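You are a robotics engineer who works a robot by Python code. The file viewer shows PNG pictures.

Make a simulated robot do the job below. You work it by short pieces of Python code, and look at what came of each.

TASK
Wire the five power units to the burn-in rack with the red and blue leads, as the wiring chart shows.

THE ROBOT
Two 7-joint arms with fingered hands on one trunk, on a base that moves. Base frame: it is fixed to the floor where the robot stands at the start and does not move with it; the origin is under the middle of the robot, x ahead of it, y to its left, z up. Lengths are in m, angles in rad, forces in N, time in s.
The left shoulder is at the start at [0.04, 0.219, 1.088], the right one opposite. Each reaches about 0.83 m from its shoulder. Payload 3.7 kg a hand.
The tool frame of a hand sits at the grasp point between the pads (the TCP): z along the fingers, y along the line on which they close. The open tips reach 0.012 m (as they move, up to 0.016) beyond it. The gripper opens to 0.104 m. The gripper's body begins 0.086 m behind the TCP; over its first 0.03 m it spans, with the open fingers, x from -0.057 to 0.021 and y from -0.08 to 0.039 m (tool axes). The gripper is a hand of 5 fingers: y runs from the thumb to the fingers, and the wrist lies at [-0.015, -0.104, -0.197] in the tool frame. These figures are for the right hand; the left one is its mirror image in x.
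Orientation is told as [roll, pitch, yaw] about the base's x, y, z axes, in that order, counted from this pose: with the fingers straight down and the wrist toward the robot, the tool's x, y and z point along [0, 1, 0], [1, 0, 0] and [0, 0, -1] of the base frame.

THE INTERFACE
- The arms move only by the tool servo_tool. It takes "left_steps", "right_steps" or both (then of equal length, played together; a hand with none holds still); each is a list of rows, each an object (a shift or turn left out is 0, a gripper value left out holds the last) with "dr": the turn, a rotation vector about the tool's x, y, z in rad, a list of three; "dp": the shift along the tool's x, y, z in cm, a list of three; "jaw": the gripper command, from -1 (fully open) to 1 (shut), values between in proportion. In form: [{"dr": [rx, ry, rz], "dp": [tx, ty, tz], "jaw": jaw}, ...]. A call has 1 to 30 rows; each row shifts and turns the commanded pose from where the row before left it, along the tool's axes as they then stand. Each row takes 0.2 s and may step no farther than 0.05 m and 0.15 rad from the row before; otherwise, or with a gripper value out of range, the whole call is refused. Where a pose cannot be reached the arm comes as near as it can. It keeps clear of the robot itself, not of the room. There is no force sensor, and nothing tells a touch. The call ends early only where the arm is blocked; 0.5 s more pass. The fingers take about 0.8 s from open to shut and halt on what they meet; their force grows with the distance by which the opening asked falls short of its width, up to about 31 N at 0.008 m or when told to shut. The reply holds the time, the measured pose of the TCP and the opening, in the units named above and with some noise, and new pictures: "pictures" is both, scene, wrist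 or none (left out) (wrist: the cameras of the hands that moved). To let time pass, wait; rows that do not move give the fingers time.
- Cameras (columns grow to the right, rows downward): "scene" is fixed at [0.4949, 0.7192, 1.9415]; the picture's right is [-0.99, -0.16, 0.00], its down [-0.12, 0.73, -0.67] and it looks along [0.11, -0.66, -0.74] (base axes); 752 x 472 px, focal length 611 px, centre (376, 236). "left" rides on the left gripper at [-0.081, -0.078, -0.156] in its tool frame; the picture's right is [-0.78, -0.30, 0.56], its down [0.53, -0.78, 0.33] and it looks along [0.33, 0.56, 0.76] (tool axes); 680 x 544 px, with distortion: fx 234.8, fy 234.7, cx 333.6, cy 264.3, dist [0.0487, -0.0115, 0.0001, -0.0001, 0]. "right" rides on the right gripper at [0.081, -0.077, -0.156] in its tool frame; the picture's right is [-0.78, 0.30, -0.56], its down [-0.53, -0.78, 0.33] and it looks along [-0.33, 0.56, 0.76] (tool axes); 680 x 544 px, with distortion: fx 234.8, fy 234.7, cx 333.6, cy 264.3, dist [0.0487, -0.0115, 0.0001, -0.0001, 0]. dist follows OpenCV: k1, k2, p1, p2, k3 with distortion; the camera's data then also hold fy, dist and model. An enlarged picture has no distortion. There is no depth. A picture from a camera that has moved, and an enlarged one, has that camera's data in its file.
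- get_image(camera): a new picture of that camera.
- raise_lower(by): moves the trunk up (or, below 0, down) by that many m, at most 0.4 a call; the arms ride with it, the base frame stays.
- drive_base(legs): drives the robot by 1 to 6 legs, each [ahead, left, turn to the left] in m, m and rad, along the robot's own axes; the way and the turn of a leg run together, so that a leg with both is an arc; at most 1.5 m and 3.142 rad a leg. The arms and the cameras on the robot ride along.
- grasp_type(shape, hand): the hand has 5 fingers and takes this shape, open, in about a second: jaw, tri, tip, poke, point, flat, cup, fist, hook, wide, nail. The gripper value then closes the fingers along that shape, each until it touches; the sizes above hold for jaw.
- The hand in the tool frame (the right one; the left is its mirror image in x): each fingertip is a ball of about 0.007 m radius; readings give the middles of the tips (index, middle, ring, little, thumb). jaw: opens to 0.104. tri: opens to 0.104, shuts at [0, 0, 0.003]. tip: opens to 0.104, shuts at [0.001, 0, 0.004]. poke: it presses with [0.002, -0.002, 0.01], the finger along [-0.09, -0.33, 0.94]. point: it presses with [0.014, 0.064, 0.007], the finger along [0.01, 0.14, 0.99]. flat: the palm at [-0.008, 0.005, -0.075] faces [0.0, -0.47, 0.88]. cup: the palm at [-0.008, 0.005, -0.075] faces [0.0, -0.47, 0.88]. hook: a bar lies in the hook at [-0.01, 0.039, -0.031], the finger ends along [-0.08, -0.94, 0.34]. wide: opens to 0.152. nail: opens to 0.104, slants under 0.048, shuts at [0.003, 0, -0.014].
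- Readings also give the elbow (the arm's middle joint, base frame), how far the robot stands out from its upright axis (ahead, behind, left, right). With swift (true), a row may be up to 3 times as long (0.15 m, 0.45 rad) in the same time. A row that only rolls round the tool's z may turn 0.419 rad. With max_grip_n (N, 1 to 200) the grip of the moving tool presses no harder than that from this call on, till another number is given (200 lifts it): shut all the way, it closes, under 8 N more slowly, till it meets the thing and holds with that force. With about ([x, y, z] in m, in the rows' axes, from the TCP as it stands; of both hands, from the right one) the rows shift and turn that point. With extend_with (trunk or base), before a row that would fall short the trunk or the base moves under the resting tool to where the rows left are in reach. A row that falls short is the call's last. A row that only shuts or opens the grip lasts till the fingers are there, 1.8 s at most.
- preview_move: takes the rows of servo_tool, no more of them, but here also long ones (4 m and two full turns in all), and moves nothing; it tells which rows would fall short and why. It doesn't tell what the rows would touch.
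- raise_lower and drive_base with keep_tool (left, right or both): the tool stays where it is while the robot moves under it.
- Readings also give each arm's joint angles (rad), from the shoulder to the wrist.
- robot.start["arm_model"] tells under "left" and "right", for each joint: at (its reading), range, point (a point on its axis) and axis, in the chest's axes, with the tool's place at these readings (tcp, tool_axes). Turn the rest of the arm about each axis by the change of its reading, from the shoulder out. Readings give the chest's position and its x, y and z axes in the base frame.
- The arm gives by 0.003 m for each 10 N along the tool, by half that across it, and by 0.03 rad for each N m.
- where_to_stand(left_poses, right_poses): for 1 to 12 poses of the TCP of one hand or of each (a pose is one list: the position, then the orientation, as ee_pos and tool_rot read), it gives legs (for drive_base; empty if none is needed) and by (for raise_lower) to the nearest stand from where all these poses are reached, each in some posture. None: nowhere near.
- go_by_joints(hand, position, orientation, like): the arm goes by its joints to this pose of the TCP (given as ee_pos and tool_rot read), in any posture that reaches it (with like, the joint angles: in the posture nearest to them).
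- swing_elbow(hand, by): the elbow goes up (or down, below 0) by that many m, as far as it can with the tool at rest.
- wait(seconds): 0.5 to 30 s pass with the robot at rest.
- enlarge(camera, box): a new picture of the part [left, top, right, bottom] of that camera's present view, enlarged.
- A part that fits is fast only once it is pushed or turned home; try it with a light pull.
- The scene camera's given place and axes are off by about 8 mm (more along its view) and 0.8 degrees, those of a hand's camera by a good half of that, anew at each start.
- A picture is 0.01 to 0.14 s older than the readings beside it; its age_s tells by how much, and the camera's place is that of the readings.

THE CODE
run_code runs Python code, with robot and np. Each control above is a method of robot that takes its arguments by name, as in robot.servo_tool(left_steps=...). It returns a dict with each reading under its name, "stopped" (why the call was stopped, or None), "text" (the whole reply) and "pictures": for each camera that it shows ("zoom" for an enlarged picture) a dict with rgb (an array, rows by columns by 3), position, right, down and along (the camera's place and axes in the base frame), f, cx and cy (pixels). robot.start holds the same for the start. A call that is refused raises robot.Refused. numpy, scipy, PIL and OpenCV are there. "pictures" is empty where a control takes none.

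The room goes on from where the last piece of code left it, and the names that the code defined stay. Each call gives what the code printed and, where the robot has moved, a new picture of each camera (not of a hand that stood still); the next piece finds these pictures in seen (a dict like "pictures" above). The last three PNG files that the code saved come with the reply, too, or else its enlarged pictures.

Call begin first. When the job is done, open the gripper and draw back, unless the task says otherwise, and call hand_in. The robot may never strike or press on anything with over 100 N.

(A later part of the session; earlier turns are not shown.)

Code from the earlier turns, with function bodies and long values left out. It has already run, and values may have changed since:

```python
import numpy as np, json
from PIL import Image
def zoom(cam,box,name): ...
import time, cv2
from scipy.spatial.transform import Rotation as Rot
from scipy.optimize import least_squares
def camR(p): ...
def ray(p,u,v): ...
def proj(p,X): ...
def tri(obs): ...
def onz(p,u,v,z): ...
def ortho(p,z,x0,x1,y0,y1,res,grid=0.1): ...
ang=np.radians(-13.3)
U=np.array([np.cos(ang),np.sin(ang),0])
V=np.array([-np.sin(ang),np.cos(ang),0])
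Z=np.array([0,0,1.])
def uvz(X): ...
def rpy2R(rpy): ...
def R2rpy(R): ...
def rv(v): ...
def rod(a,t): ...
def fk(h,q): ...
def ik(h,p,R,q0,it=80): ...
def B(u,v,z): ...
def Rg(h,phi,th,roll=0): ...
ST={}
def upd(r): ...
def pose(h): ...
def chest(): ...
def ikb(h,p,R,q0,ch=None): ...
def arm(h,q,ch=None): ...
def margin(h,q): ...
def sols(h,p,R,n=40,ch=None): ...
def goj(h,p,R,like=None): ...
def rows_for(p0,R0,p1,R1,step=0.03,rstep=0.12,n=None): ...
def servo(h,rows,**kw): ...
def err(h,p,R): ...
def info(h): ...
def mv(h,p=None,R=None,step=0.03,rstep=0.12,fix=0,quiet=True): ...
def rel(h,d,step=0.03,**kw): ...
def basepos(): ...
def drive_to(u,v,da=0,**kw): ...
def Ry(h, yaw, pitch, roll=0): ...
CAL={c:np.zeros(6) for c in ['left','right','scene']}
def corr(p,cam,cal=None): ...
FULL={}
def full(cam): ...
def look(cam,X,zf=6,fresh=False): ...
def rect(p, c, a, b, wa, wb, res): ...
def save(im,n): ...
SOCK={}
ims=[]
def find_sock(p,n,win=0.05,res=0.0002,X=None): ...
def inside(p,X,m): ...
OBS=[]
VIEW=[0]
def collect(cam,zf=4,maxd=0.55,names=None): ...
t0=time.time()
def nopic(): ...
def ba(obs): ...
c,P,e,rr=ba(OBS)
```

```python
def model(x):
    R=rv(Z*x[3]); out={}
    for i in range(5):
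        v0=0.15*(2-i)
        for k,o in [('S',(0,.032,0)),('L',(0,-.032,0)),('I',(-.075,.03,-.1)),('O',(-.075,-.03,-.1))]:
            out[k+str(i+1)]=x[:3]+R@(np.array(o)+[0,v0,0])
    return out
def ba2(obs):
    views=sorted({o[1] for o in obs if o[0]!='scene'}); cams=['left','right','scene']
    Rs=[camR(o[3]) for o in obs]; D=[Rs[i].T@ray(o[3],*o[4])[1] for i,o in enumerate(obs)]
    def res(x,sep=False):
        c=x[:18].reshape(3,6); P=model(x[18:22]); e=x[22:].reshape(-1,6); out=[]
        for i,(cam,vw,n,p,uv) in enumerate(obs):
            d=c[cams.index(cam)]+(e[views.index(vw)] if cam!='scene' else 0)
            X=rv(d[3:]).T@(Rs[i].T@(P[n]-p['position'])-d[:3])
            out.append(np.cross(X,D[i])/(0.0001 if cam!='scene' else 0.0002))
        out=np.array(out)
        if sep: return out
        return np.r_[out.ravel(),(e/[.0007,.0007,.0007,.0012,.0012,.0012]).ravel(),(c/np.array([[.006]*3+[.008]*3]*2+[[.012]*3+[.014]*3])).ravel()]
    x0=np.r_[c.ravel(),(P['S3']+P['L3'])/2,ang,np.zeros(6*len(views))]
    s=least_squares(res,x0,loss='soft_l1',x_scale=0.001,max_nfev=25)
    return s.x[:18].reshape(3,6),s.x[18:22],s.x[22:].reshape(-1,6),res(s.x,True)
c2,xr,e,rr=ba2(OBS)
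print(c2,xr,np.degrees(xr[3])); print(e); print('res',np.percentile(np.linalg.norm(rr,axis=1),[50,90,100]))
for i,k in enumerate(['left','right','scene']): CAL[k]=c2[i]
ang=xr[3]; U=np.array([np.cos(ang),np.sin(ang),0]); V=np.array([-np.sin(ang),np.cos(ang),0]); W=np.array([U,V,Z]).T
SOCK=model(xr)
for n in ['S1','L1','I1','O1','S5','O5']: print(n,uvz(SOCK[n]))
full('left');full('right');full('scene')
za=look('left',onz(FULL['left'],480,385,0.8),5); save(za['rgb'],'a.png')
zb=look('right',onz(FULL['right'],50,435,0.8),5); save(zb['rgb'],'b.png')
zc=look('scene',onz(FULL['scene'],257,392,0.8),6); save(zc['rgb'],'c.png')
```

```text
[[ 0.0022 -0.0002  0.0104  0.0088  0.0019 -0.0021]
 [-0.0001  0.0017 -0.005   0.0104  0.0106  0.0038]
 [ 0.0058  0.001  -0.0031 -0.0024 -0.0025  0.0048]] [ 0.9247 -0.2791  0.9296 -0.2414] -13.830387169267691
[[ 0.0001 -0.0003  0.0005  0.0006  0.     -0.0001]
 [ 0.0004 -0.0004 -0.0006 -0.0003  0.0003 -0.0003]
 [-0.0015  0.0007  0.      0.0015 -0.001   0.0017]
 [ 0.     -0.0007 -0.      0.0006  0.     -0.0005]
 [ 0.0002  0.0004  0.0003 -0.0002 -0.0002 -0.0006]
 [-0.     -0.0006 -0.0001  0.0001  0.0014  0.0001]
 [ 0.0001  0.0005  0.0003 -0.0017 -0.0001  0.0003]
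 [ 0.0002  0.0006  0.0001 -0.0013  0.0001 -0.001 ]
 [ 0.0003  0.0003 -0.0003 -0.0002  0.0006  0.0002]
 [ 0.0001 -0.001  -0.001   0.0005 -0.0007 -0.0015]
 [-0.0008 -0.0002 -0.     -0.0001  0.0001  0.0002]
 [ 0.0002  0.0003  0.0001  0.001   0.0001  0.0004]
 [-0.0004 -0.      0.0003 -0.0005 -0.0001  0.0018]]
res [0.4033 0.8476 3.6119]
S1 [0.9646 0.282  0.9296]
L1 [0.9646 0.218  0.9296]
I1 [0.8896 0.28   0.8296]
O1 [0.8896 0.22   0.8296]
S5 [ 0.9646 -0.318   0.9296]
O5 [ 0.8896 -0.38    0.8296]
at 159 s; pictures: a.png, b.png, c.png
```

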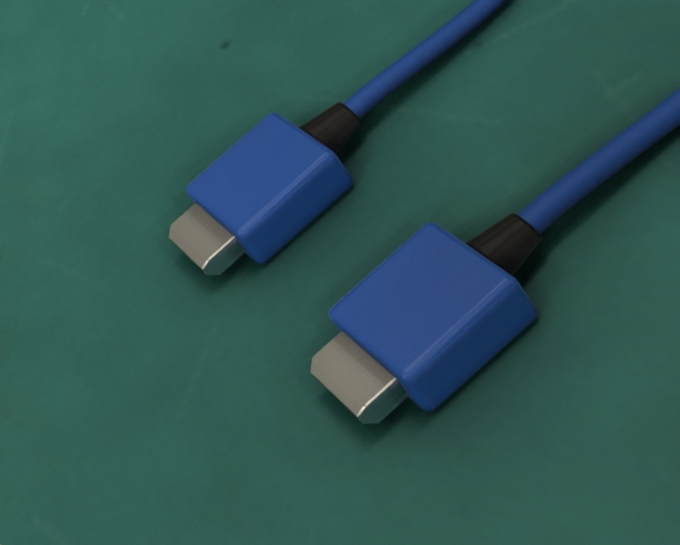

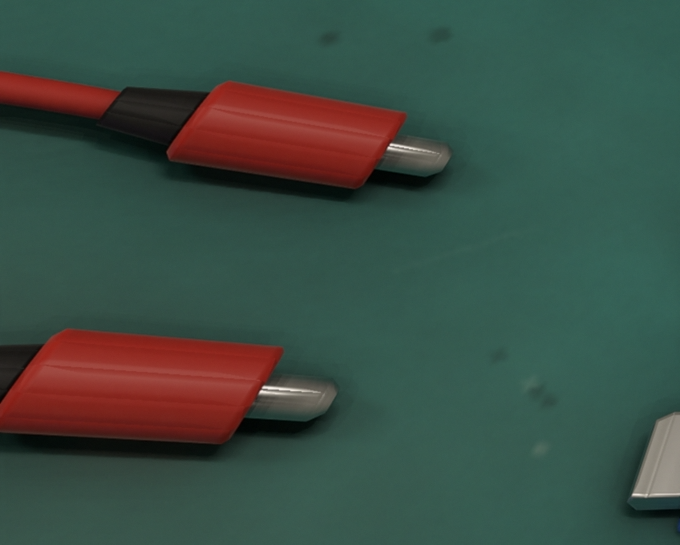

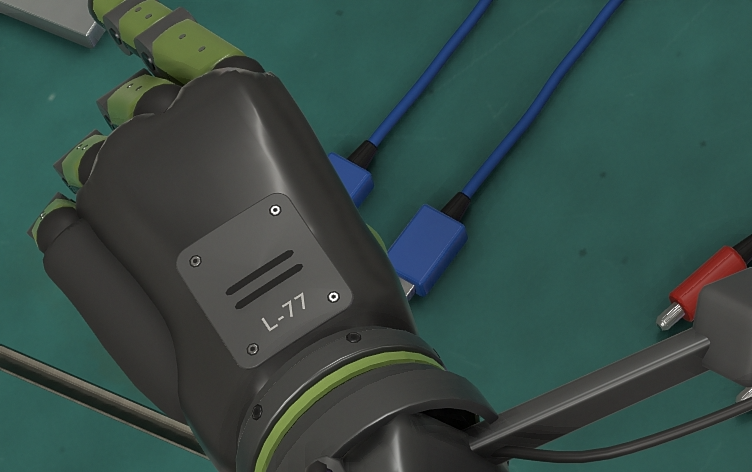

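```python
from scipy.spatial import ConvexHull
DIM={'b':[0.028,0.02,0.011],'r':[0.028,0.013,0.013]}
TIPL={'b':0.011,'r':0.0095}
def body(kind,dim=None):
    L,Wd,H=DIM[kind] if dim is None else dim; pts=[]
    if kind=='b':
        r=0.0011; ds=[np.array(d)/np.linalg.norm(d) for d in [(1,0,0),(0,1,0),(0,0,1),(1,1,0),(1,0,1),(0,1,1),(1,1,1)]]
        for sx in(-1,1):
            for sy in(-1,1):
                for sz in(-1,1):
                    s=np.array([sx,sy,sz])
                    for d in ds: pts.append(s*(np.array([L,Wd,H])/2-r+r*d)-[L/2,0,0])
    else:
        for a in np.arange(32)*np.pi/16:
            for x,r in[(0,Wd/2-.0006),(-.0006,Wd/2),(-L+.0006,Wd/2),(-L,Wd/2-.0006)]: pts.append([x,r*np.cos(a),r*np.sin(a)])
    return np.array(pts)
def tipm(kind):
    T=TIPL[kind]
    if kind=='b': return np.array([[x,sy*(.006-c),sz*(.00225-c)] for x,c in[(0,0),(T-.0015,0),(T,.001)] for sy in(-1,1) for sz in(-1,1)])
    return np.array([[x,r*np.cos(a),r*np.sin(a)] for x,r in[(0,.00275),(T-.0015,.00275),(T,.0015)] for a in np.arange(16)*np.pi/8])
def cmask(rgb,kind):
    f=cv2.GaussianBlur(rgb.astype(np.float32),(0,0),0.8); R,G,Bc=f[...,0],f[...,1],f[...,2]
    if kind=='b': return ((Bc-np.maximum(R,G))>0.13*Bc+5)
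    return ((R-np.maximum(G,Bc))>0.22*R+6)
def hullsd(uv,pts):
    eq=ConvexHull(uv).equations; return (pts@eq[:,:2].T+eq[:,2]).max(1)
def contour(p,kind,X,R,grow):
    m=cmask(p['rgb'],kind).astype(np.uint8); s=p['f']/((X-p['position'])@p['along'])
    k=max(1,int(s*0.0016))|1; m=cv2.morphologyEx(m,cv2.MORPH_OPEN,cv2.getStructuringElement(cv2.MORPH_ELLIPSE,(k,k)))
    uv=proj(p,X+body(kind)@R.T); cs,_=cv2.findContours(m,cv2.RETR_EXTERNAL,cv2.CHAIN_APPROX_NONE); out=[]
    for c_ in cs:
        q=c_[:,0].astype(float)
        if cv2.contourArea(c_)<(s*0.003)**2: continue
        H,Wd=m.shape; q=q[(q[:,0]>1)&(q[:,1]>1)&(q[:,0]<Wd-2)&(q[:,1]<H-2)]
        if len(q)==0: continue
        sd=hullsd(uv,q)/s
        if sd.min()>0.4*grow: continue
        out.append(q[sd<grow][::2])
    return (np.vstack(out) if out else np.zeros((0,2))),s
def fit(kind,pics,X,R,dims=False,flat=None,prior=(0.005,0.2),grow=0.004):
    dim=np.array(DIM[kind]); X0,R0=X.copy(),R.copy(); x=np.zeros(9)
    def get(x):
        Rn=R0@rv(x[3:6]*[kind=='b',1,1]); return X0+x[:3],Rn,dim+(x[6:9] if dims else 0)
    for it,(gr,fs) in enumerate([(grow,0.002),(0.003,0.0007),(0.0015,0.0003),(0.001,0.00015)]):
        Xc,Rc,_=get(x); cs=[contour(p,kind,Xc,Rc,gr if not dims else grow) for p in pics]
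        def res(x):
            Xc,Rc,d=get(x); bp=Xc+body(kind,d)@Rc.T; out=[]
            for p,(q,s) in zip(pics,cs):
                if len(q)==0: continue
                e=(hullsd(proj(p,bp),q)+0.5)/s/fs
                out.append(np.sign(e)*np.sqrt(np.where(e>0,np.log1p(e*e),np.log1p(4*e*e/(1+.3*e*e))/4*2)+1e-12)*np.sqrt(1/(s*0.001)))
            out.append(x[:3]/prior[0]); out.append(x[3:6]/prior[1]); out.append(x[6:9]/0.01)
            if flat is not None: out.append([(Xc[2]-flat)/0.0005,Rc[2,0]/0.02,Rc[2,1]/0.02])
            return np.concatenate(out)
        x=least_squares(res,x,x_scale=[.001]*3+[.05]*3+[.001]*3,max_nfev=25).x
    Xc,Rc,d=get(x); bp=Xc+body(kind,d)@Rc.T
    ql=[int((np.abs(hullsd(proj(p,bp),q)+.5)/s<0.0003).sum()*2/(s*.001)) if len(q) else 0 for p,(q,s) in zip(pics,cs)]
    return (Xc,Rc,ql,d) if dims else (Xc,Rc,ql)
def overlay(p,kind,X,R,size=340,span=0.075,extra=()):
    c=proj(p,X-0.006*R[:,0])[0]; s=p['f']/((X-p['position'])@p['along']); k=size/(span*s)
    M=np.array([[k,0,size/2-k*c[0]],[0,k,size/2-k*c[1]]]); im=cv2.warpAffine(p['rgb'],M,(size,size),flags=cv2.INTER_CUBIC)
    im=(255*(im/255.)**0.75).astype(np.uint8)
    for m in(body(kind),tipm(kind)):
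        uv=proj(p,X+m@R.T)*k+M[:,2]; cv2.polylines(im,[(uv[ConvexHull(uv).vertices]*16).astype(np.int32)],True,(255,255,0),1,cv2.LINE_AA,4)
    for P_ in extra:
        uv=proj(p,P_)[0]*k+M[:,2]; cv2.drawMarker(im,(int(round(uv[0])),int(round(uv[1]))),(0,255,255),cv2.MARKER_CROSS,9,1)
    return im
def Rflat(phi):
    a=np.radians(phi); d=np.cos(a)*U+np.sin(a)*V; return np.array([d,np.cross(Z,d),Z]).T
def angs(R):
    d=W.T@R[:,0]; return np.round(np.degrees([np.arctan2(d[1],d[0]),np.arcsin(d[2]),np.arctan2(R[2,1],R[2,2])]),1)
mv('left',B(0.66,0.50,0.98),Ry('left',-20,20)); mv('right',B(0.72,0.0,0.98),Ry('right',20,10)); info('left');info('right')
for k in FULL: full(k)
o=ortho(look('scene',B(.7,.25,.8),3),0.805,0.6,0.95,-0.1,0.3,0.0006,0.05); save(o,'a.png')
```

```text
left uvz [0.6612 0.5005 0.9791] q [ 0.21  2.07 -0.77  2.13  0.94  0.15  0.78] m 0.39 elb [0.28 0.6  1.31] gap 0.0957
right uvz [ 0.72   -0.0006  0.9828] q [ 0.62  0.37 -0.46  2.25  0.46 -1.77  0.44] m 0.24 elb [ 0.49 -0.22  0.94] gap 0.1039
at 168 s; pictures: scene, right, left, a.png
```

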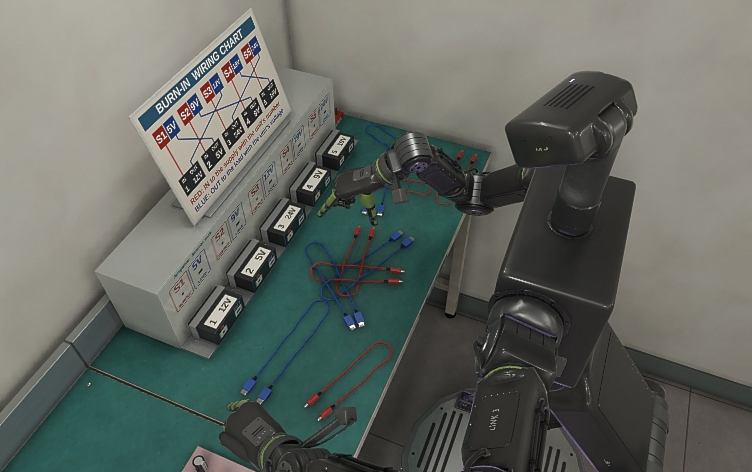

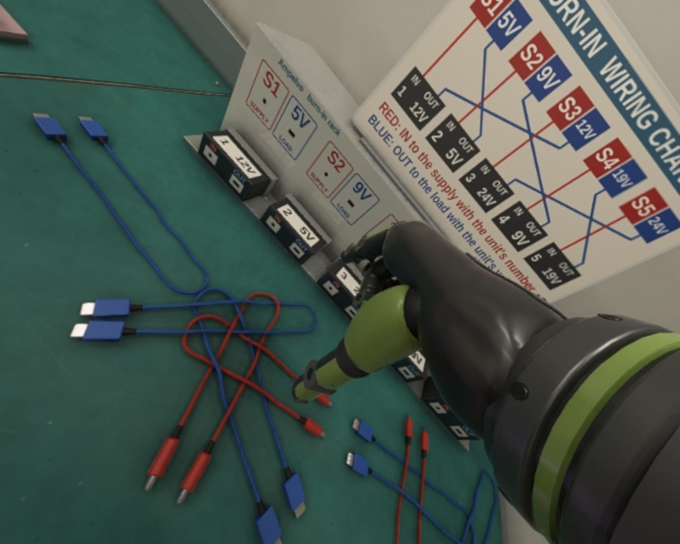

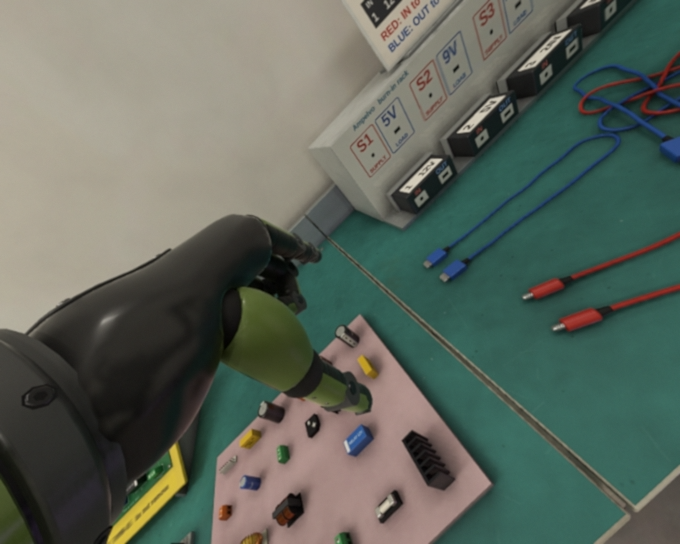

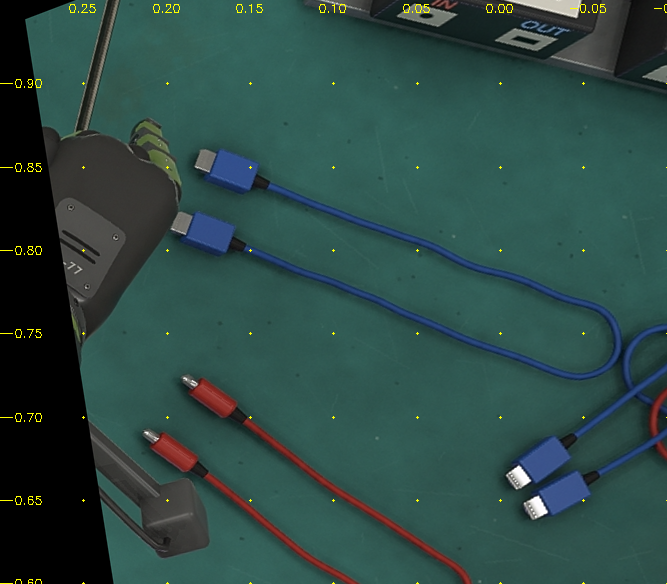

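```python
def top(p,z,u0,u1,v0,v1,res,grid=0.05):
    im=rect(p,B((u0+u1)/2,(v0+v1)/2,z),-V,-U,v1-v0,u1-u0,res); im=(255*(im/255.)**0.8).astype(np.uint8)
    for x in np.arange(np.ceil(u0/grid)*grid,u1,grid):
        r=int(round((u1-x)/res)); cv2.putText(im,'%.2f'%x,(2,r+4),0,0.38,(255,255,0),1)
        for y in np.arange(np.ceil(v0/grid)*grid,v1,grid): cv2.circle(im,(int(round((v1-y)/res)),r),1,(255,255,0),-1)
    for y in np.arange(np.ceil(v0/grid)*grid,v1,grid): cv2.putText(im,'%.2f'%y,(int(round((v1-y)/res))-16,11),0,0.38,(255,255,0),1)
    return im
ims=[]
for kind,X,phi,cams in [('b',np.array([0.815,0.186,0.805]),88,['left','right','scene']),('r',np.array([0.718,0.183,0.805]),67,['left','right','scene']),('r',onz(FULL['right'],155,476,0.806),194,['right','scene']),('b',onz(FULL['right'],87,332,0.805),140,['right','scene'])]:
    cams=[c_ for c_ in cams if inside(FULL[c_],X,15)]
    pics=[look(c_,X-0.01*Rflat(phi)[:,0]) for c_ in cams]
    Xf,Rf,ql,d=fit(kind,pics,X,Rflat(phi),dims=True,grow=0.006)
    print(kind,uvz(Xf),angs(Rf),ql,d); old=DIM[kind]; DIM[kind]=list(d)
    ims+=[overlay(p,kind,Xf,Rf,260,0.065) for p in pics]; DIM[kind]=old
while len(ims)%4: ims.append(np.zeros_like(ims[0]))
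save(np.vstack([np.hstack(ims[i:i+4]) for i in range(0,len(ims),4)]),'a.png')
```

```text
b [0.7479 0.3767 0.8034] [86.1  5.8  2.5] [39, 65, 12] [0.0274 0.018  0.0105]
r [0.6527 0.3519 0.8102] [67.8 -0.7  0. ] [68, 47] [0.0256 0.0117 0.013 ]
r [ 0.599  -0.0124  0.8003] [-158.4   -2.5    0.2] [81, 47] [0.0269 0.0123 0.013 ]
b [0.6356 0.1295 0.8032] [133.4  -3.5  -0.5] [92, 56] [0.0263 0.0188 0.0075]
at 178 s; pictures: a.png
```

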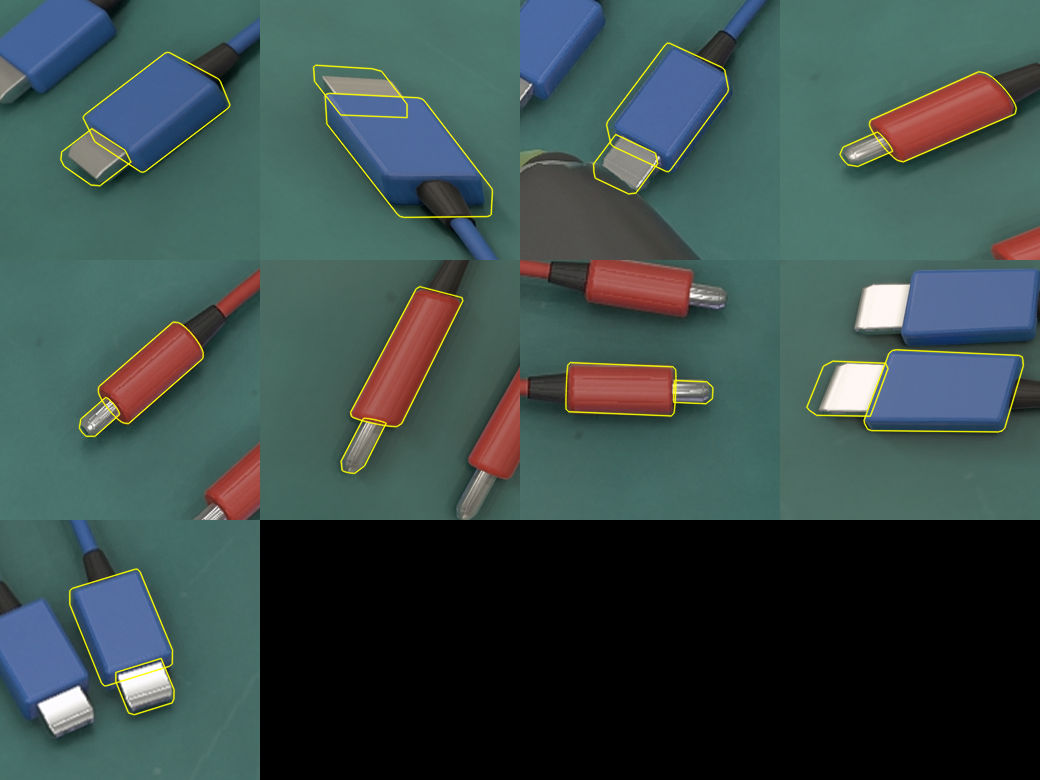

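```python
DIM={'b':[0.026,0.018,0.009],'r':[0.026,0.012,0.012]}; TIPL={'b':0.009,'r':0.0095}
ims=[]
for kind,X,phi,cams in [('b',B(.7479,.3767,.799),88,['left','right','scene']),('b',B(.6356,.1295,.799),135,['right','scene']),('r',B(.654,.350,.8),68,['left']),('r',B(.599,-.0124,.8),202,['right','scene'])]:
    rays=[]
    for c_ in cams:
        p=look(c_,X-0.01*Rflat(phi)[:,0]); Xf,Rf,ql,d=fit(kind,[p],X,Rflat(phi),dims=True,grow=0.006,flat=X[2])
        print(kind,c_,uvz(Xf),angs(Rf),ql,d); rays.append((p,*proj(p,Xf)[0]))
        Xf,Rf,ql=fit(kind,[p],Xf,Rf,flat=X[2]); ims.append(overlay(p,kind,Xf,Rf,260,0.055))
    if len(rays)>1: Xt,e_=tri(rays); print('  tri',uvz(Xt),e_)
save(np.vstack([np.hstack(ims[i:i+4]) for i in range(0,len(ims),4)]),'a.png')
```

```text
b left [0.7508 0.3752 0.799 ] [84.2  1.1  0.1] [66] [0.0265 0.0177 0.0106]
b right [0.7502 0.3809 0.7991] [83.2 -0.1 -0.2] [90] [0.0258 0.0182 0.0101]
b scene [0.748  0.3737 0.799 ] [83.4  0.1  0. ] [61] [0.0263 0.0207 0.0043]
  tri [0.7471 0.376  0.8037] [0.0007, 0.0008, 0.001]
b right [0.6362 0.1308 0.799 ] [133.9  -0.9   0.2] [90] [0.0269 0.0191 0.0077]
b scene [0.6391 0.1296 0.799 ] [132.4  -0.   -0.1] [40] [0.0268 0.0252 0.01  ]
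  tri [0.6372 0.1306 0.8008] [0.0013, 0.0013]
r left [0.6574 0.3477 0.8   ] [68.1  0.  -0. ] [71] [0.0265 0.0121 0.012 ]
r right [ 0.5988 -0.0125  0.8   ] [-158.8   -0.1   -0. ] [82] [0.0268 0.0123 0.012 ]
r scene [ 0.5998 -0.013   0.8   ] [-157.7    0.3   -0. ] [49] [0.0267 0.0122 0.012 ]
  tri [ 0.5991 -0.0121  0.8014] [0.0003, 0.0003]
at 194 s; pictures: a.png
```

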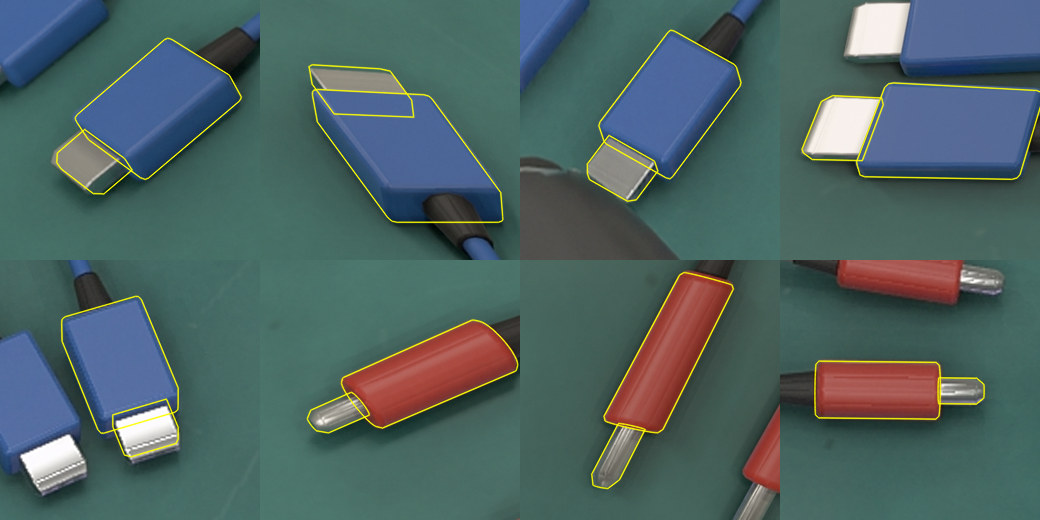

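```python
DIM={'b':[0.0263,0.018,0.010],'r':[0.0265,0.012,0.012]}
def cmask(rgb,kind):
    f=cv2.GaussianBlur(rgb.astype(np.float32),(0,0),0.8); R,G,Bc=f[...,0],f[...,1],f[...,2]
    if kind=='b': return ((Bc-np.maximum(R,G))>0.06*Bc+3)
    return ((R-np.maximum(G,Bc))>0.2*R+5)
ims=[]
for kind,X,phi,cams in [('b',B(.7479,.3767,.801),84,['left','right','scene']),('b',B(.6366,.13,.801),134,['right','scene'])]:
    for c_ in cams:
        p=look(c_,X-0.01*Rflat(phi)[:,0]); Xf,Rf,ql,d=fit(kind,[p],X,Rflat(phi),dims=True,grow=0.003,flat=X[2])
        print(kind,c_,uvz(Xf),angs(Rf),ql,d)
        Xf,Rf,ql=fit(kind,[p],Xf,Rf,flat=X[2]); ims.append(overlay(p,kind,Xf,Rf,220,0.055))
        p2=dict(p); p2['rgb']=np.dstack([cmask(p['rgb'],kind)*120]*3).astype(np.uint8); ims.append(overlay(p2,kind,Xf,Rf,220,0.055))
save(np.vstack([np.hstack(ims[0::2]),np.hstack(ims[1::2])]),'a.png')
```

```text
b left [0.7493 0.3759 0.801 ] [84.2  1.2  0.1] [66] [0.0266 0.0176 0.0109]
b right [0.7492 0.3789 0.801 ] [83.2  0.  -0.1] [90] [0.0259 0.0183 0.0103]
b scene [0.7473 0.3757 0.801 ] [83.6  0.6  0.1] [62] [0.0263 0.018  0.0115]
b right [0.6358 0.1301 0.801 ] [134.   -1.1   0.2] [91] [0.0268 0.0188 0.0089]
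b scene [0.636  0.1285 0.801 ] [132.4  -0.2  -0.5] [65] [0.0263 0.0184 0.0118]
at 204 s; pictures: a.png
```

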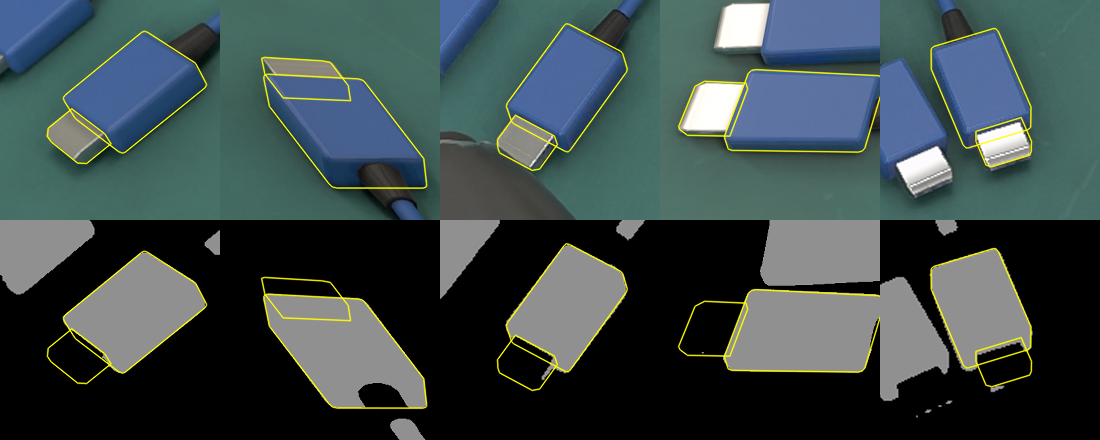

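```python
DIM={'b':[0.0263,0.018,0.0105],'r':[0.0265,0.012,0.012]}; TIPL={'b':0.0095,'r':0.0095}; ZT=0.7955
CAMT={}
for h in ['left','right']:
    p=full(h); p0,R0=pose(h); CAMT[h]=(R0.T@(p['position']-p0),R0.T@camR(p)); print(CAMT[h][0])
def JAW(gap): return float(np.clip(1-gap/0.052,-1,1))
def jaw(h,gap=None,val=None,**kw):
    r=servo(h,[{'jaw':JAW(gap) if val is None else val}],**kw); return r
def tips(h): return np.array(ST[h+'_fingertips'])
mv('right',B(0.76,-0.12,0.95),Ry('right',-20,20))
mv('right',B(0.80,-0.12,0.95),Rg('right',0,30),quiet=False); jaw('right',0.018)
R=Ry('left',-55,53); cp=B(0.70,0.24,0.95); pl=cp-R@CAMT['left'][0]; print(uvz(pl))
mv('left',B(0.72,0.35,1.0),Ry('left',-30,45)); mv('left',pl,R,quiet=False)
full('left'); z=look('left',pose('right')[0]+0.02*Z,4); save(rect(z,pose('right')[0]-0.03*V,U,-Z,0.16,0.12,0.00025),'a.png')
print(tips('right'))
```

```text
[-0.0794 -0.0747 -0.146 ]
[ 0.081  -0.0806 -0.1583]
err [-0.0003  0.001   0.0039] [-0.0064  0.0006  0.0005]
right uvz [ 0.7603 -0.121   0.9461] q [ 0.42  0.43 -0.44  2.22 -0.14 -1.71  0.79] m 0.30 elb [ 0.44 -0.24  0.91] gap 0.1039
err [-0.0005 -0.0009 -0.0001] [ 0.0045  0.0014 -0.0012]
right uvz [ 0.8005 -0.1191  0.9501] q [ 0.57 -0.03 -0.3   1.84 -0.71 -2.    1.61] m 0.00 elb [ 0.49 -0.1   0.91] gap 0.1039
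[0.8577 0.1532 0.9218]
err [-0.0002  0.0003  0.0013] [ 0.0025 -0.001  -0.0039]
left uvz [0.8579 0.1529 0.9205] q [ 0.62  0.5  -0.68  1.4  -0.99  0.49  1.74] m 0.91 elb [0.47 0.46 0.95] gap 0.0957
[[ 0.0005  0.0152  0.0038]
 [-0.0086 -0.0033 -0.0464]
 [-0.0244 -0.0067 -0.0551]
 [-0.036  -0.0076 -0.0625]
 [ 0.     -0.017   0.0031]]
at 224 s; pictures: scene, right, left, a.png
```

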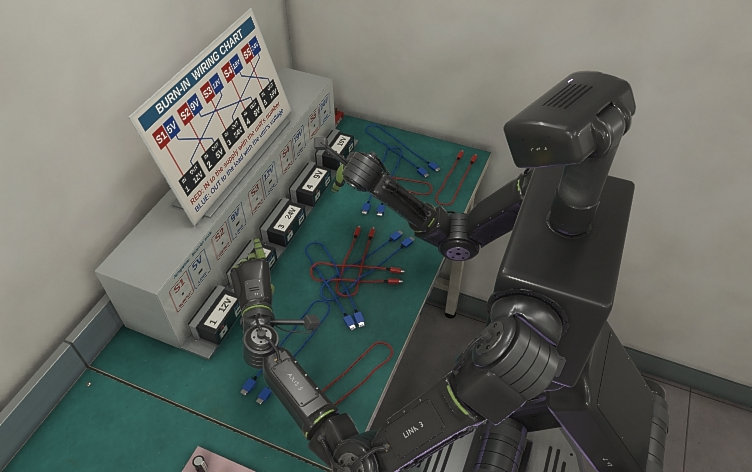

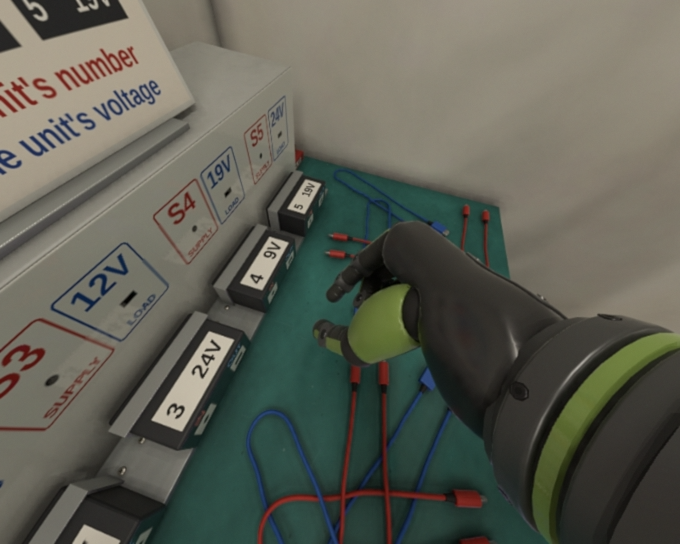

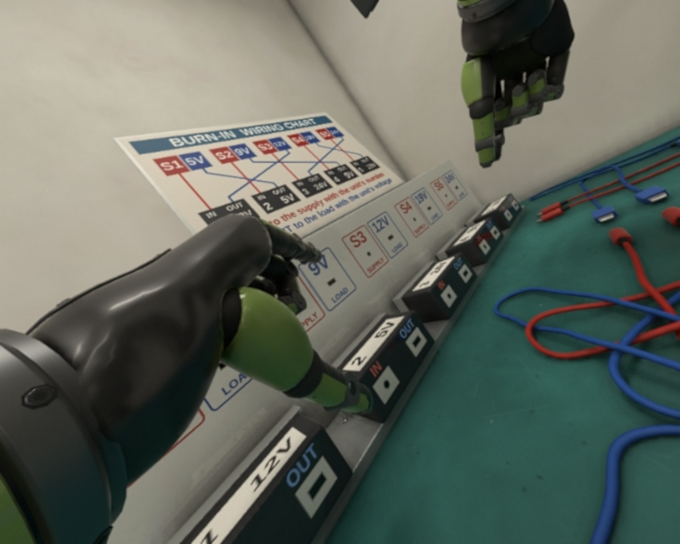

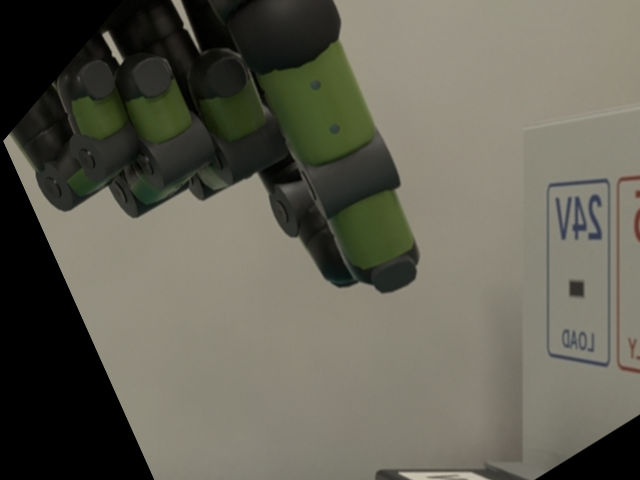

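```python
HS=np.array([[0,.02,.004,.007],[0,-.02,.003,.007],[0.003,-.03,-.025,.011],[0.005,-.04,-.055,.014],[0.003,.033,-.025,.011],[0.008,.035,-.05,.012],[-.011,.028,-.024,.009],[-.03,.028,-.028,.009],[-.047,.022,-.04,.009],[-.017,0,-.085,.042],[-.015,-.04,-.115,.042],[-.015,-.075,-.16,.045],[-.015,-.104,-.197,.058],[.081,-.082,-.165,.028]])
def boxd(P,lo,hi):
    d=np.maximum(np.array(lo)-P,P-np.array(hi)); return np.linalg.norm(np.maximum(d,0),axis=1)+np.minimum(d.max(1),0)
def envd(Pb):
    P=Pb@W; cs=np.array([np.cos(.3),0,-np.sin(.3)]); cu=np.array([np.sin(.3),0,np.cos(.3)]); Q=P-[0.995,0,1.005]
    Pc=np.stack([Q@cs,Q[:,1],Q@cu],1)
    return np.stack([boxd(P,[.53,-.6,.7],[1.3,2,ZT]),boxd(P,[.8896,-.42,.7],[1,.32,.855]),boxd(P,[.9646,-.44,.7],[1.2,.34,1.01]),boxd(Pc,[0,-.28,0],[.05,.18,.28]),P[:,1]+0.568],1)
ENV=['table','unit','rack','chart','wall']
def spheres(h,p,R,q=None,ch=None,gap=None):
    S=HS.copy()
    if gap is not None: S[0,1]=gap/2+.007; S[1,1]=-gap/2-.007; S[2:6,1]+=np.sign(S[2:6,1])*max(0,gap/2-.012)*.7
    if h=='left': S[:,0]*=-1
    P=p+S[:,:3]@R.T; r=S[:,3]
    if q is not None:
        a=arm(h,q,ch); P=np.vstack([P,[a[3]+(a[5]-a[3])*t for t in(0,.25,.5,.75)],[(a[1]+a[3])/2]]); r=np.r_[r,.068,.055,.05,.05,.06]
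    return P,r
def clear(h,p,R,q=None,ch=None,skip=2,gap=None):
    P,r=spheres(h,p,R,q,ch,gap); d=(envd(P)-r[:,None])[skip:]; i,j=np.unravel_index(d.argmin(),d.shape); return round(float(d.min()),3),int(i+skip),ENV[j]
SEEDS=[np.array(s) for s in [[0.5,0.8,-0.9,1.9,0.75,-0.8,1.2],[1.4,.4,-1.6,1.3,.7,-1.6,2.4],[.6,0,-.3,1.4,-.7,-1.6,1.8],[1.3,.9,-1.7,1.5,2.2,-1.3,-1.0],[1.7,.3,-2.1,1.3,1.1,-1.4,2.6],[1.1,.5,-1.2,1.5,.2,-1.6,2.0],[1.3,1.2,-1.9,2.0,.4,-.5,1.7],[1.3,.9,-1.7,1.6,1.5,-1.2,0.]]]
def best(h,p,R,ch=None):
    out=[]
    for s in SEEDS:
        q,e=ikb(h,p,R,s,ch)
        if e<1e-3: out.append((min(margin(h,q),q[3]-0.35),q))
    out=[o for o in out if clear(h,p,R,o[1],ch,skip=14)[0]>0.02]
    return max(out,key=lambda o:o[0]) if out else (-1,None)
def CH(u,v,da=0,z=1.168): return (B(u,v,z),W@rv(Z*np.radians(da)))
print(clear('left',*pose('left'),ST['left_joint angles'],skip=0,gap=.1))
rel('left',[-.05,0.02,0.06]); mv('left',B(0.72,0.38,1.02),Ry('left',-20,35)); jaw('left',0.02)
for h in ['right']:
  for bu,da in[(0.26,0),(0.3,0),(0.26,25)]:
    for nm,u,z in [('unit',.868,.833),('unit_out',.80,.85),('rack',.943,.933)]:
        print(h,bu,da,nm,[round(best(h,B(u,dv,z),Rg(h,0,35),CH(bu,0,da))[0],2) for dv in np.arange(-.5,.21,.1)])
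print(clear('right',B(.943,0,.933),Rg('right',0,35)),clear('right',B(.868,0,.833),Rg('right',0,35)))
```

```text
(0.046, 1, 'unit')
right 0.26 0 unit [np.float64(0.8), np.float64(0.64), np.float64(0.49), np.float64(0.32), np.float64(0.25), np.float64(0.19), -1, -1]
right 0.26 0 unit_out [np.float64(0.66), np.float64(0.51), np.float64(0.39), np.float64(0.3), np.float64(0.16), np.float64(0.08), -1, -1]
right 0.26 0 rack [np.float64(0.66), np.float64(0.62), np.float64(0.47), np.float64(0.38), np.float64(0.35), -1, -1, -1]
right 0.3 0 unit [np.float64(0.73), np.float64(0.58), np.float64(0.46), np.float64(0.33), np.float64(0.15), np.float64(0.11), -1, -1]
right 0.3 0 unit_out [np.float64(0.62), np.float64(0.47), np.float64(0.34), np.float64(0.25), np.float64(0.24), np.float64(0.14), -1, -1]
right 0.3 0 rack [np.float64(0.7), np.float64(0.54), np.float64(0.38), np.float64(0.29), np.float64(0.21), np.float64(0.17), -1, -1]
right 0.26 25 unit [np.float64(0.74), np.float64(0.55), np.float64(0.39), np.float64(0.12), np.float64(0.15), np.float64(0.18), np.float64(0.11), -1]
right 0.26 25 unit_out [np.float64(0.64), np.float64(0.46), np.float64(0.29), np.float64(0.16), np.float64(0.2), np.float64(0.25), np.float64(0.25), -1]
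right 0.26 25 rack [np.float64(0.6), np.float64(0.51), np.float64(0.3), np.float64(0.2), np.float64(0.15), np.float64(0.15), np.float64(0.16), -1]
(0.022, 2, 'rack') (0.022, 2, 'unit')
at 233 s; pictures: scene, left
```

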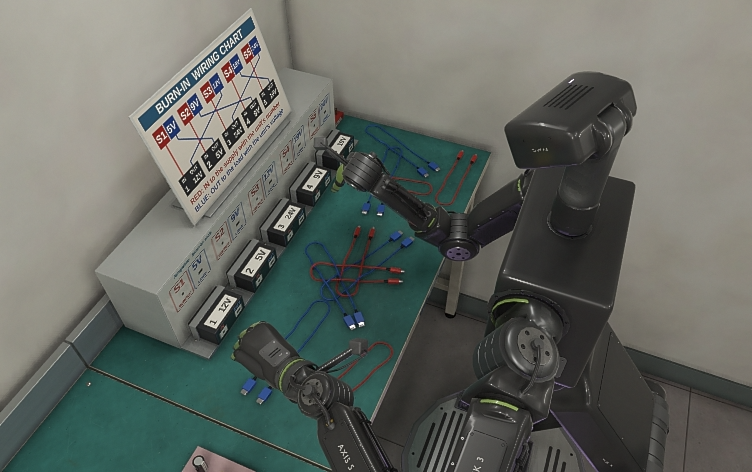

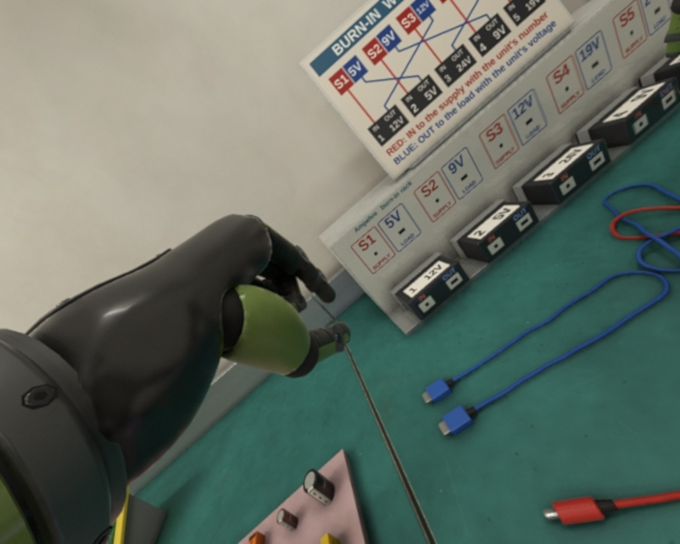

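```python
mv('right',B(0.76,-0.15,0.98),Ry('right',-20,20)); mv('right',B(0.70,-0.16,0.98),Ry('right',0,0),quiet=False)
full('right'); full('scene')
z=look('right',B(0.745,0.0,.8),2.2); save(top(z,0.798,0.62,0.88,-0.14,0.14,0.0004),'a.png')
mv('right',B(0.72,-0.36,1.0),Ry('right',-20,0),quiet=False)
full('right'); z=look('right',B(0.77,-0.39,.8),2.2); save(top(z,0.798,0.62,0.92,-0.56,-0.2,0.0005),'b.png')
```

```text
err [-0.0004  0.0001 -0.0002] [ 0.0022 -0.0036 -0.0034]
right uvz [ 0.7004 -0.1601  0.9802] q [ 0.53  0.62 -0.13  2.26  0.64 -1.95  0.51] m 0.06 elb [ 0.46 -0.3   0.95] gap 0.0166
err [ 0.001  -0.0005  0.0007] [-0.0008  0.0006 -0.0025]
right uvz [ 0.719  -0.3595  0.9993] q [ 0.37  1.08  0.1   1.92  0.86 -1.63  0.55] m 0.38 elb [ 0.38 -0.4   1.04] gap 0.0166
at 239 s; pictures: scene, right, a.png, b.png
```

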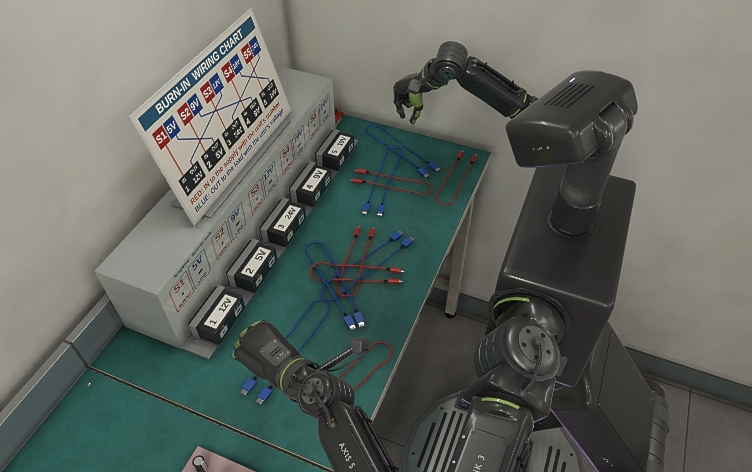

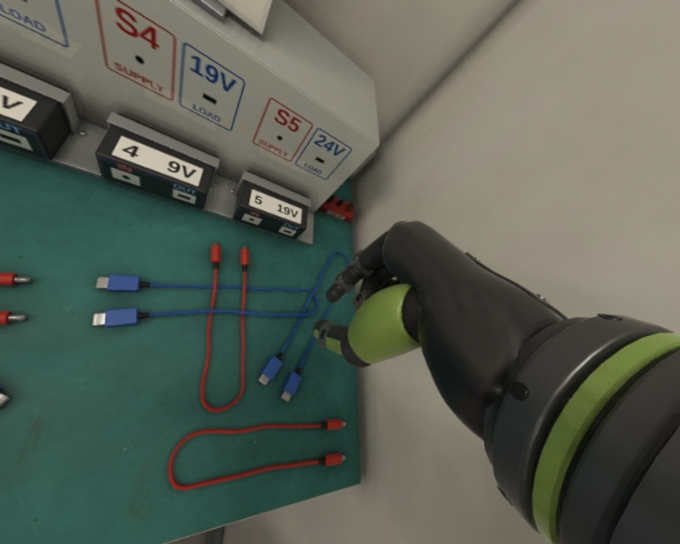

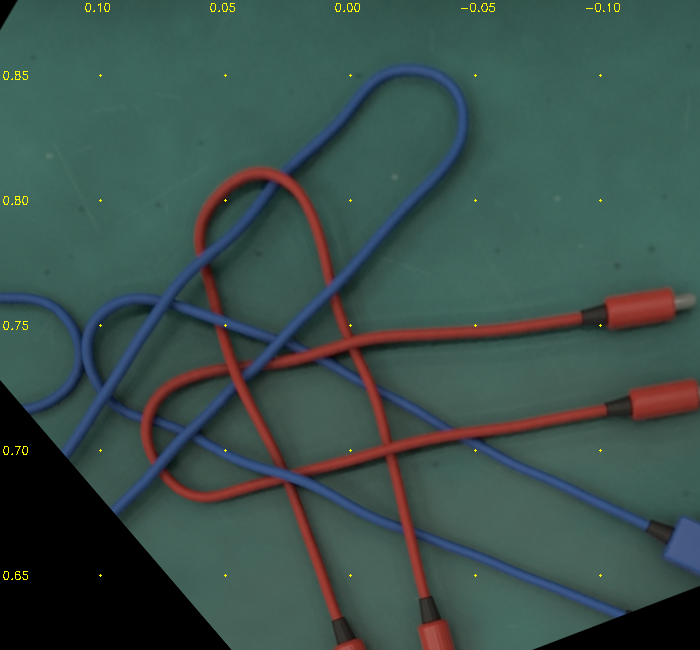

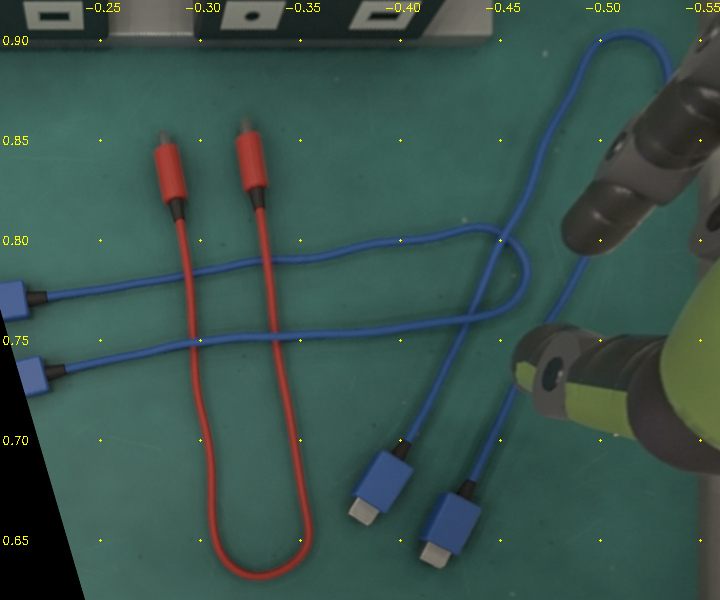

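```python
z=look('right',B(0.765,-0.31,.8),6); save(z['rgb'],'a.png')
full('left'); z=look('left',B(0.74,0.04,.8),6); save(z['rgb'],'b.png')
```

```text
at 239 s; pictures: a.png, b.png
```

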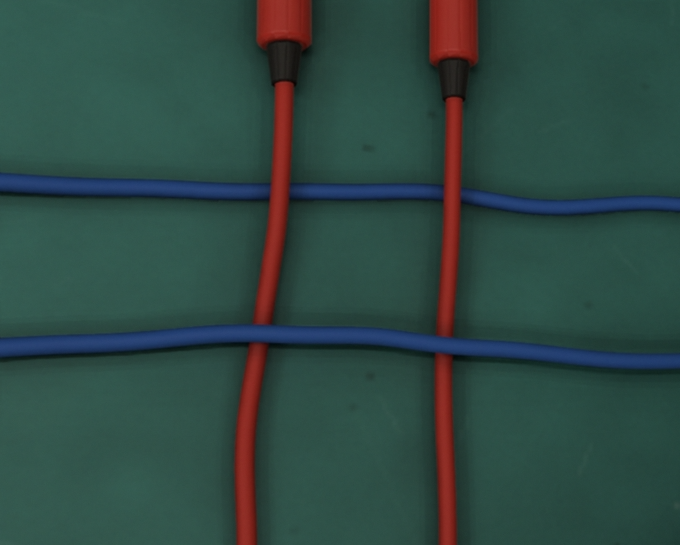

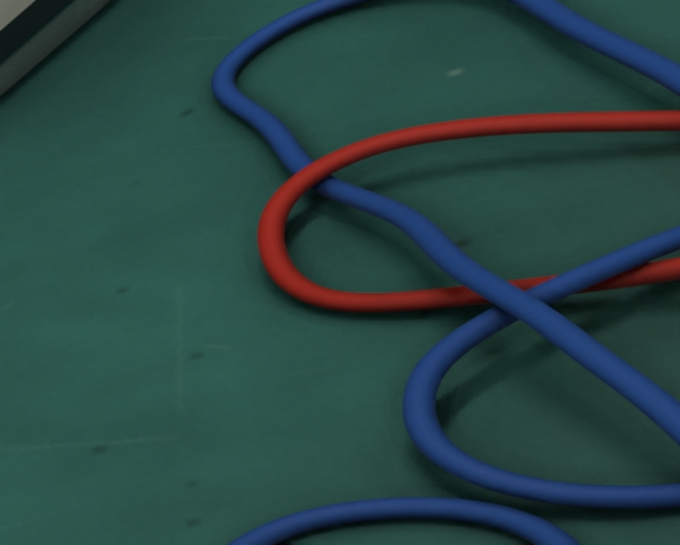

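```python
def simpath(h,way,q=None,gap=0.024):
    p0,R0=pose(h); q=np.array(ST[h+'_joint angles']) if q is None else q; worst=(9,); mm=9; ee=0
    for p1,R1 in way:
        w=Rot.from_matrix(R0.T@R1).as_rotvec(); n=max(1,int(np.ceil(max(np.linalg.norm(p1-p0)/.02,np.linalg.norm(w)/.1))))
        for t in np.arange(1,n+1)/n:
            p,R=p0+t*(p1-p0),R0@rv(t*w); q,e=ikb(h,p,R,q); ee=max(ee,e); mm=min(mm,margin(h,q)); worst=min(worst,clear(h,p,R,q,gap=gap))
        p0,R0=p1,R1
    return worst,round(mm,2),round(ee,4),q
def wayrows(h,way,step=0.03,rstep=0.12):
    p0,R0=pose(h); rows=[]
    for p1,R1 in way: rows+=rows_for(p0,R0,p1,R1,step,rstep); p0,R0=p1,R1
    return rows
def go(h,way,step=0.03,rstep=0.12,minclear=0.004,dry=False):
    c_,mm,ee,q=simpath(h,way); rows=wayrows(h,way,step,rstep)
    pv=robot.preview_move(**{h+'_steps':wayrows(h,way,0.045,0.145)[:30]})
    if dry: print(c_,mm,ee,np.round(q,2),pv); return
    if c_[0]<minclear: raise RuntimeError(f'clearance {c_}')
    if ee>0.002: print('IK warn',ee,mm,pv['text'][:300])
    servo(h,rows); e,w=err(h,*way[-1])
    if np.linalg.norm(e)>0.004 or np.linalg.norm(w)>0.025: print('err',uvz(e),w)
    info(h)
TIPC=np.array([0,0,0.0035]); TH=35
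def grasp_pose(h,X,Rp,th=None,back=0.0145,zc=0.008):
    a=angs(Rp)[0]; R=Rg(h,a,TH if th is None else th); c_=X-back*Rflat(a)[:,0]; c_[2]=ZT+zc
    return c_-R@TIPC,R
def locate(cam,kind,X,phi,zf=6,fresh=True,grow=0.006):
    X=X.copy(); X[2]=ZT+DIM[kind][2]/2
    p=look(cam,X-0.01*Rflat(phi)[:,0],zf,fresh=fresh); Xf,Rf,ql=fit(kind,[p],X,Rflat(phi),flat=X[2],grow=grow)
    print('located',uvz(Xf),angs(Rf),ql); return Xf,Rf,overlay(p,kind,Xf,Rf,400,0.09)
Xp,Rp,im=locate('right','r',B(0.848,-0.283,0),8)
gp,gR=grasp_pose('right',Xp,Rp)
go('right',[(gp+0.10*Z-0.02*U,gR)],dry=True)
jaw('right',0.024)
go('right',[(gp+0.10*Z-0.02*U,gR),(gp+0.035*Z,gR)])
Xp,Rp,im=locate('right','r',Xp,angs(Rp)[0]); save(im,'a.png')
```

```text
located [ 0.8435 -0.2828  0.8017] [10.9 -0.6  0. ] [63]
(0.096, 14, 'table') 0.39 0.0 [ 0.34  0.5  -0.09  1.9  -0.08 -1.59  1.66] {'stopped': None, 'text': 'every row is in reach\nright fingertips at the last pose, as now bent (base frame): [[0.718, -0.485, 0.904], [0.682, -0.466, 0.941], [0.665, -0.461, 0.938], [0.652, -0.459, 0.938], [0.719, -0.453, 0.905]]', 'every row is in reach': '', 'right fingertips at the last pose, as now bent (base frame)': [[0.718, -0.485, 0.904], [0.682, -0.466, 0.941], [0.665, -0.461, 0.938], [0.652, -0.459, 0.938], [0.719, -0.453, 0.905]], 'pictures': {}}
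right uvz [ 0.8274 -0.2845  0.843 ] q [ 0.31  0.46 -0.14  1.72 -0.15 -1.4   1.74] m 0.61 elb [ 0.41 -0.26  0.9 ] gap 0.0225
located [ 0.8418 -0.2833  0.8016] [11.4 -0.5  0. ] [38]
at 244 s; pictures: scene, right, a.png
```

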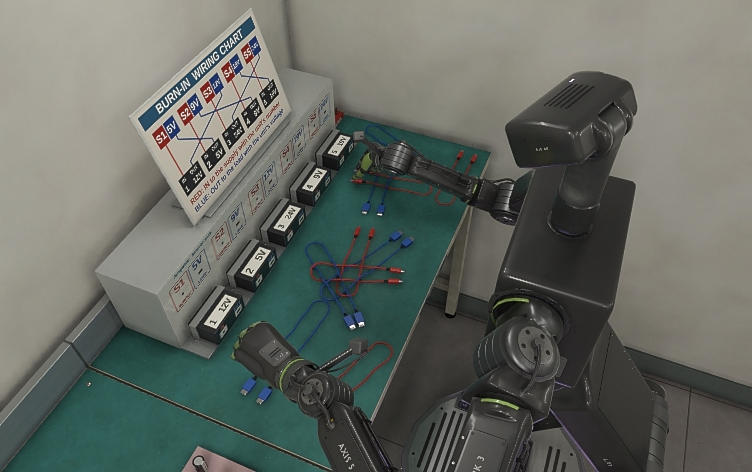

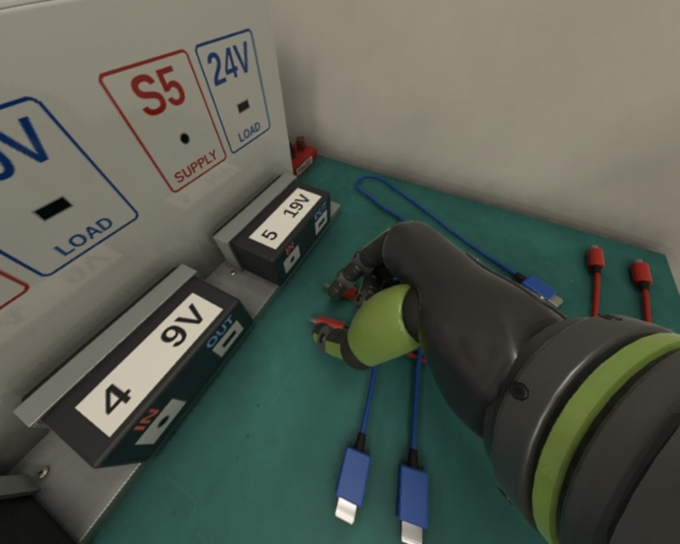

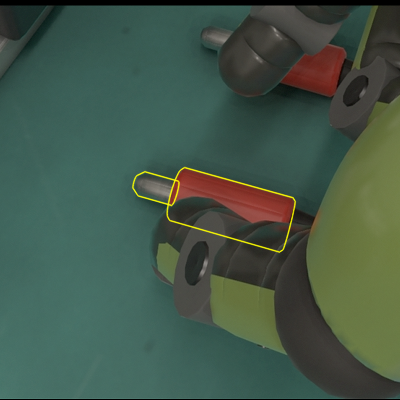

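```python
full('left');full('scene');ims=[]
for px in [(349,497),(412,517)]:
    X=onz(FULL['right'],*px,0.801); rays=[]
    for cam in ['right','left','scene']:
        if not inside(FULL[cam],X,5): continue
        p=look(cam,X-0.01*V); Xf,Rf,ql=fit('b',[p],X,Rflat(98),flat=X[2],grow=0.008); print(cam,uvz(Xf),angs(Rf),ql); X=Xf
        ims.append(overlay(p,'b',Xf,Rf,200,0.06)); rays.append((p,*proj(p,Xf-0.013*Rf[:,0])[0]))
    for r_ in rays[1:]: Xt,e_=tri([rays[0],r_]); print(uvz(Xt),e_)
save(np.hstack(ims),'a.png')
```

```text
right [ 0.7636 -0.1882  0.8017] [98.2 -0.  -1. ] [95]
scene [ 0.7655 -0.1913  0.8018] [97.5 -0.8  0.7] [59]
[ 0.7659 -0.2012  0.8053] [0.0, 0.0]
right [ 0.7244 -0.1978  0.8016] [103.5  -0.9  -0.9] [102]
scene [ 0.7268 -0.2008  0.8017] [102.5  -0.8   1.2] [59]
[ 0.7284 -0.2105  0.8052] [0.0, 0.0]
at 244 s; pictures: a.png
```

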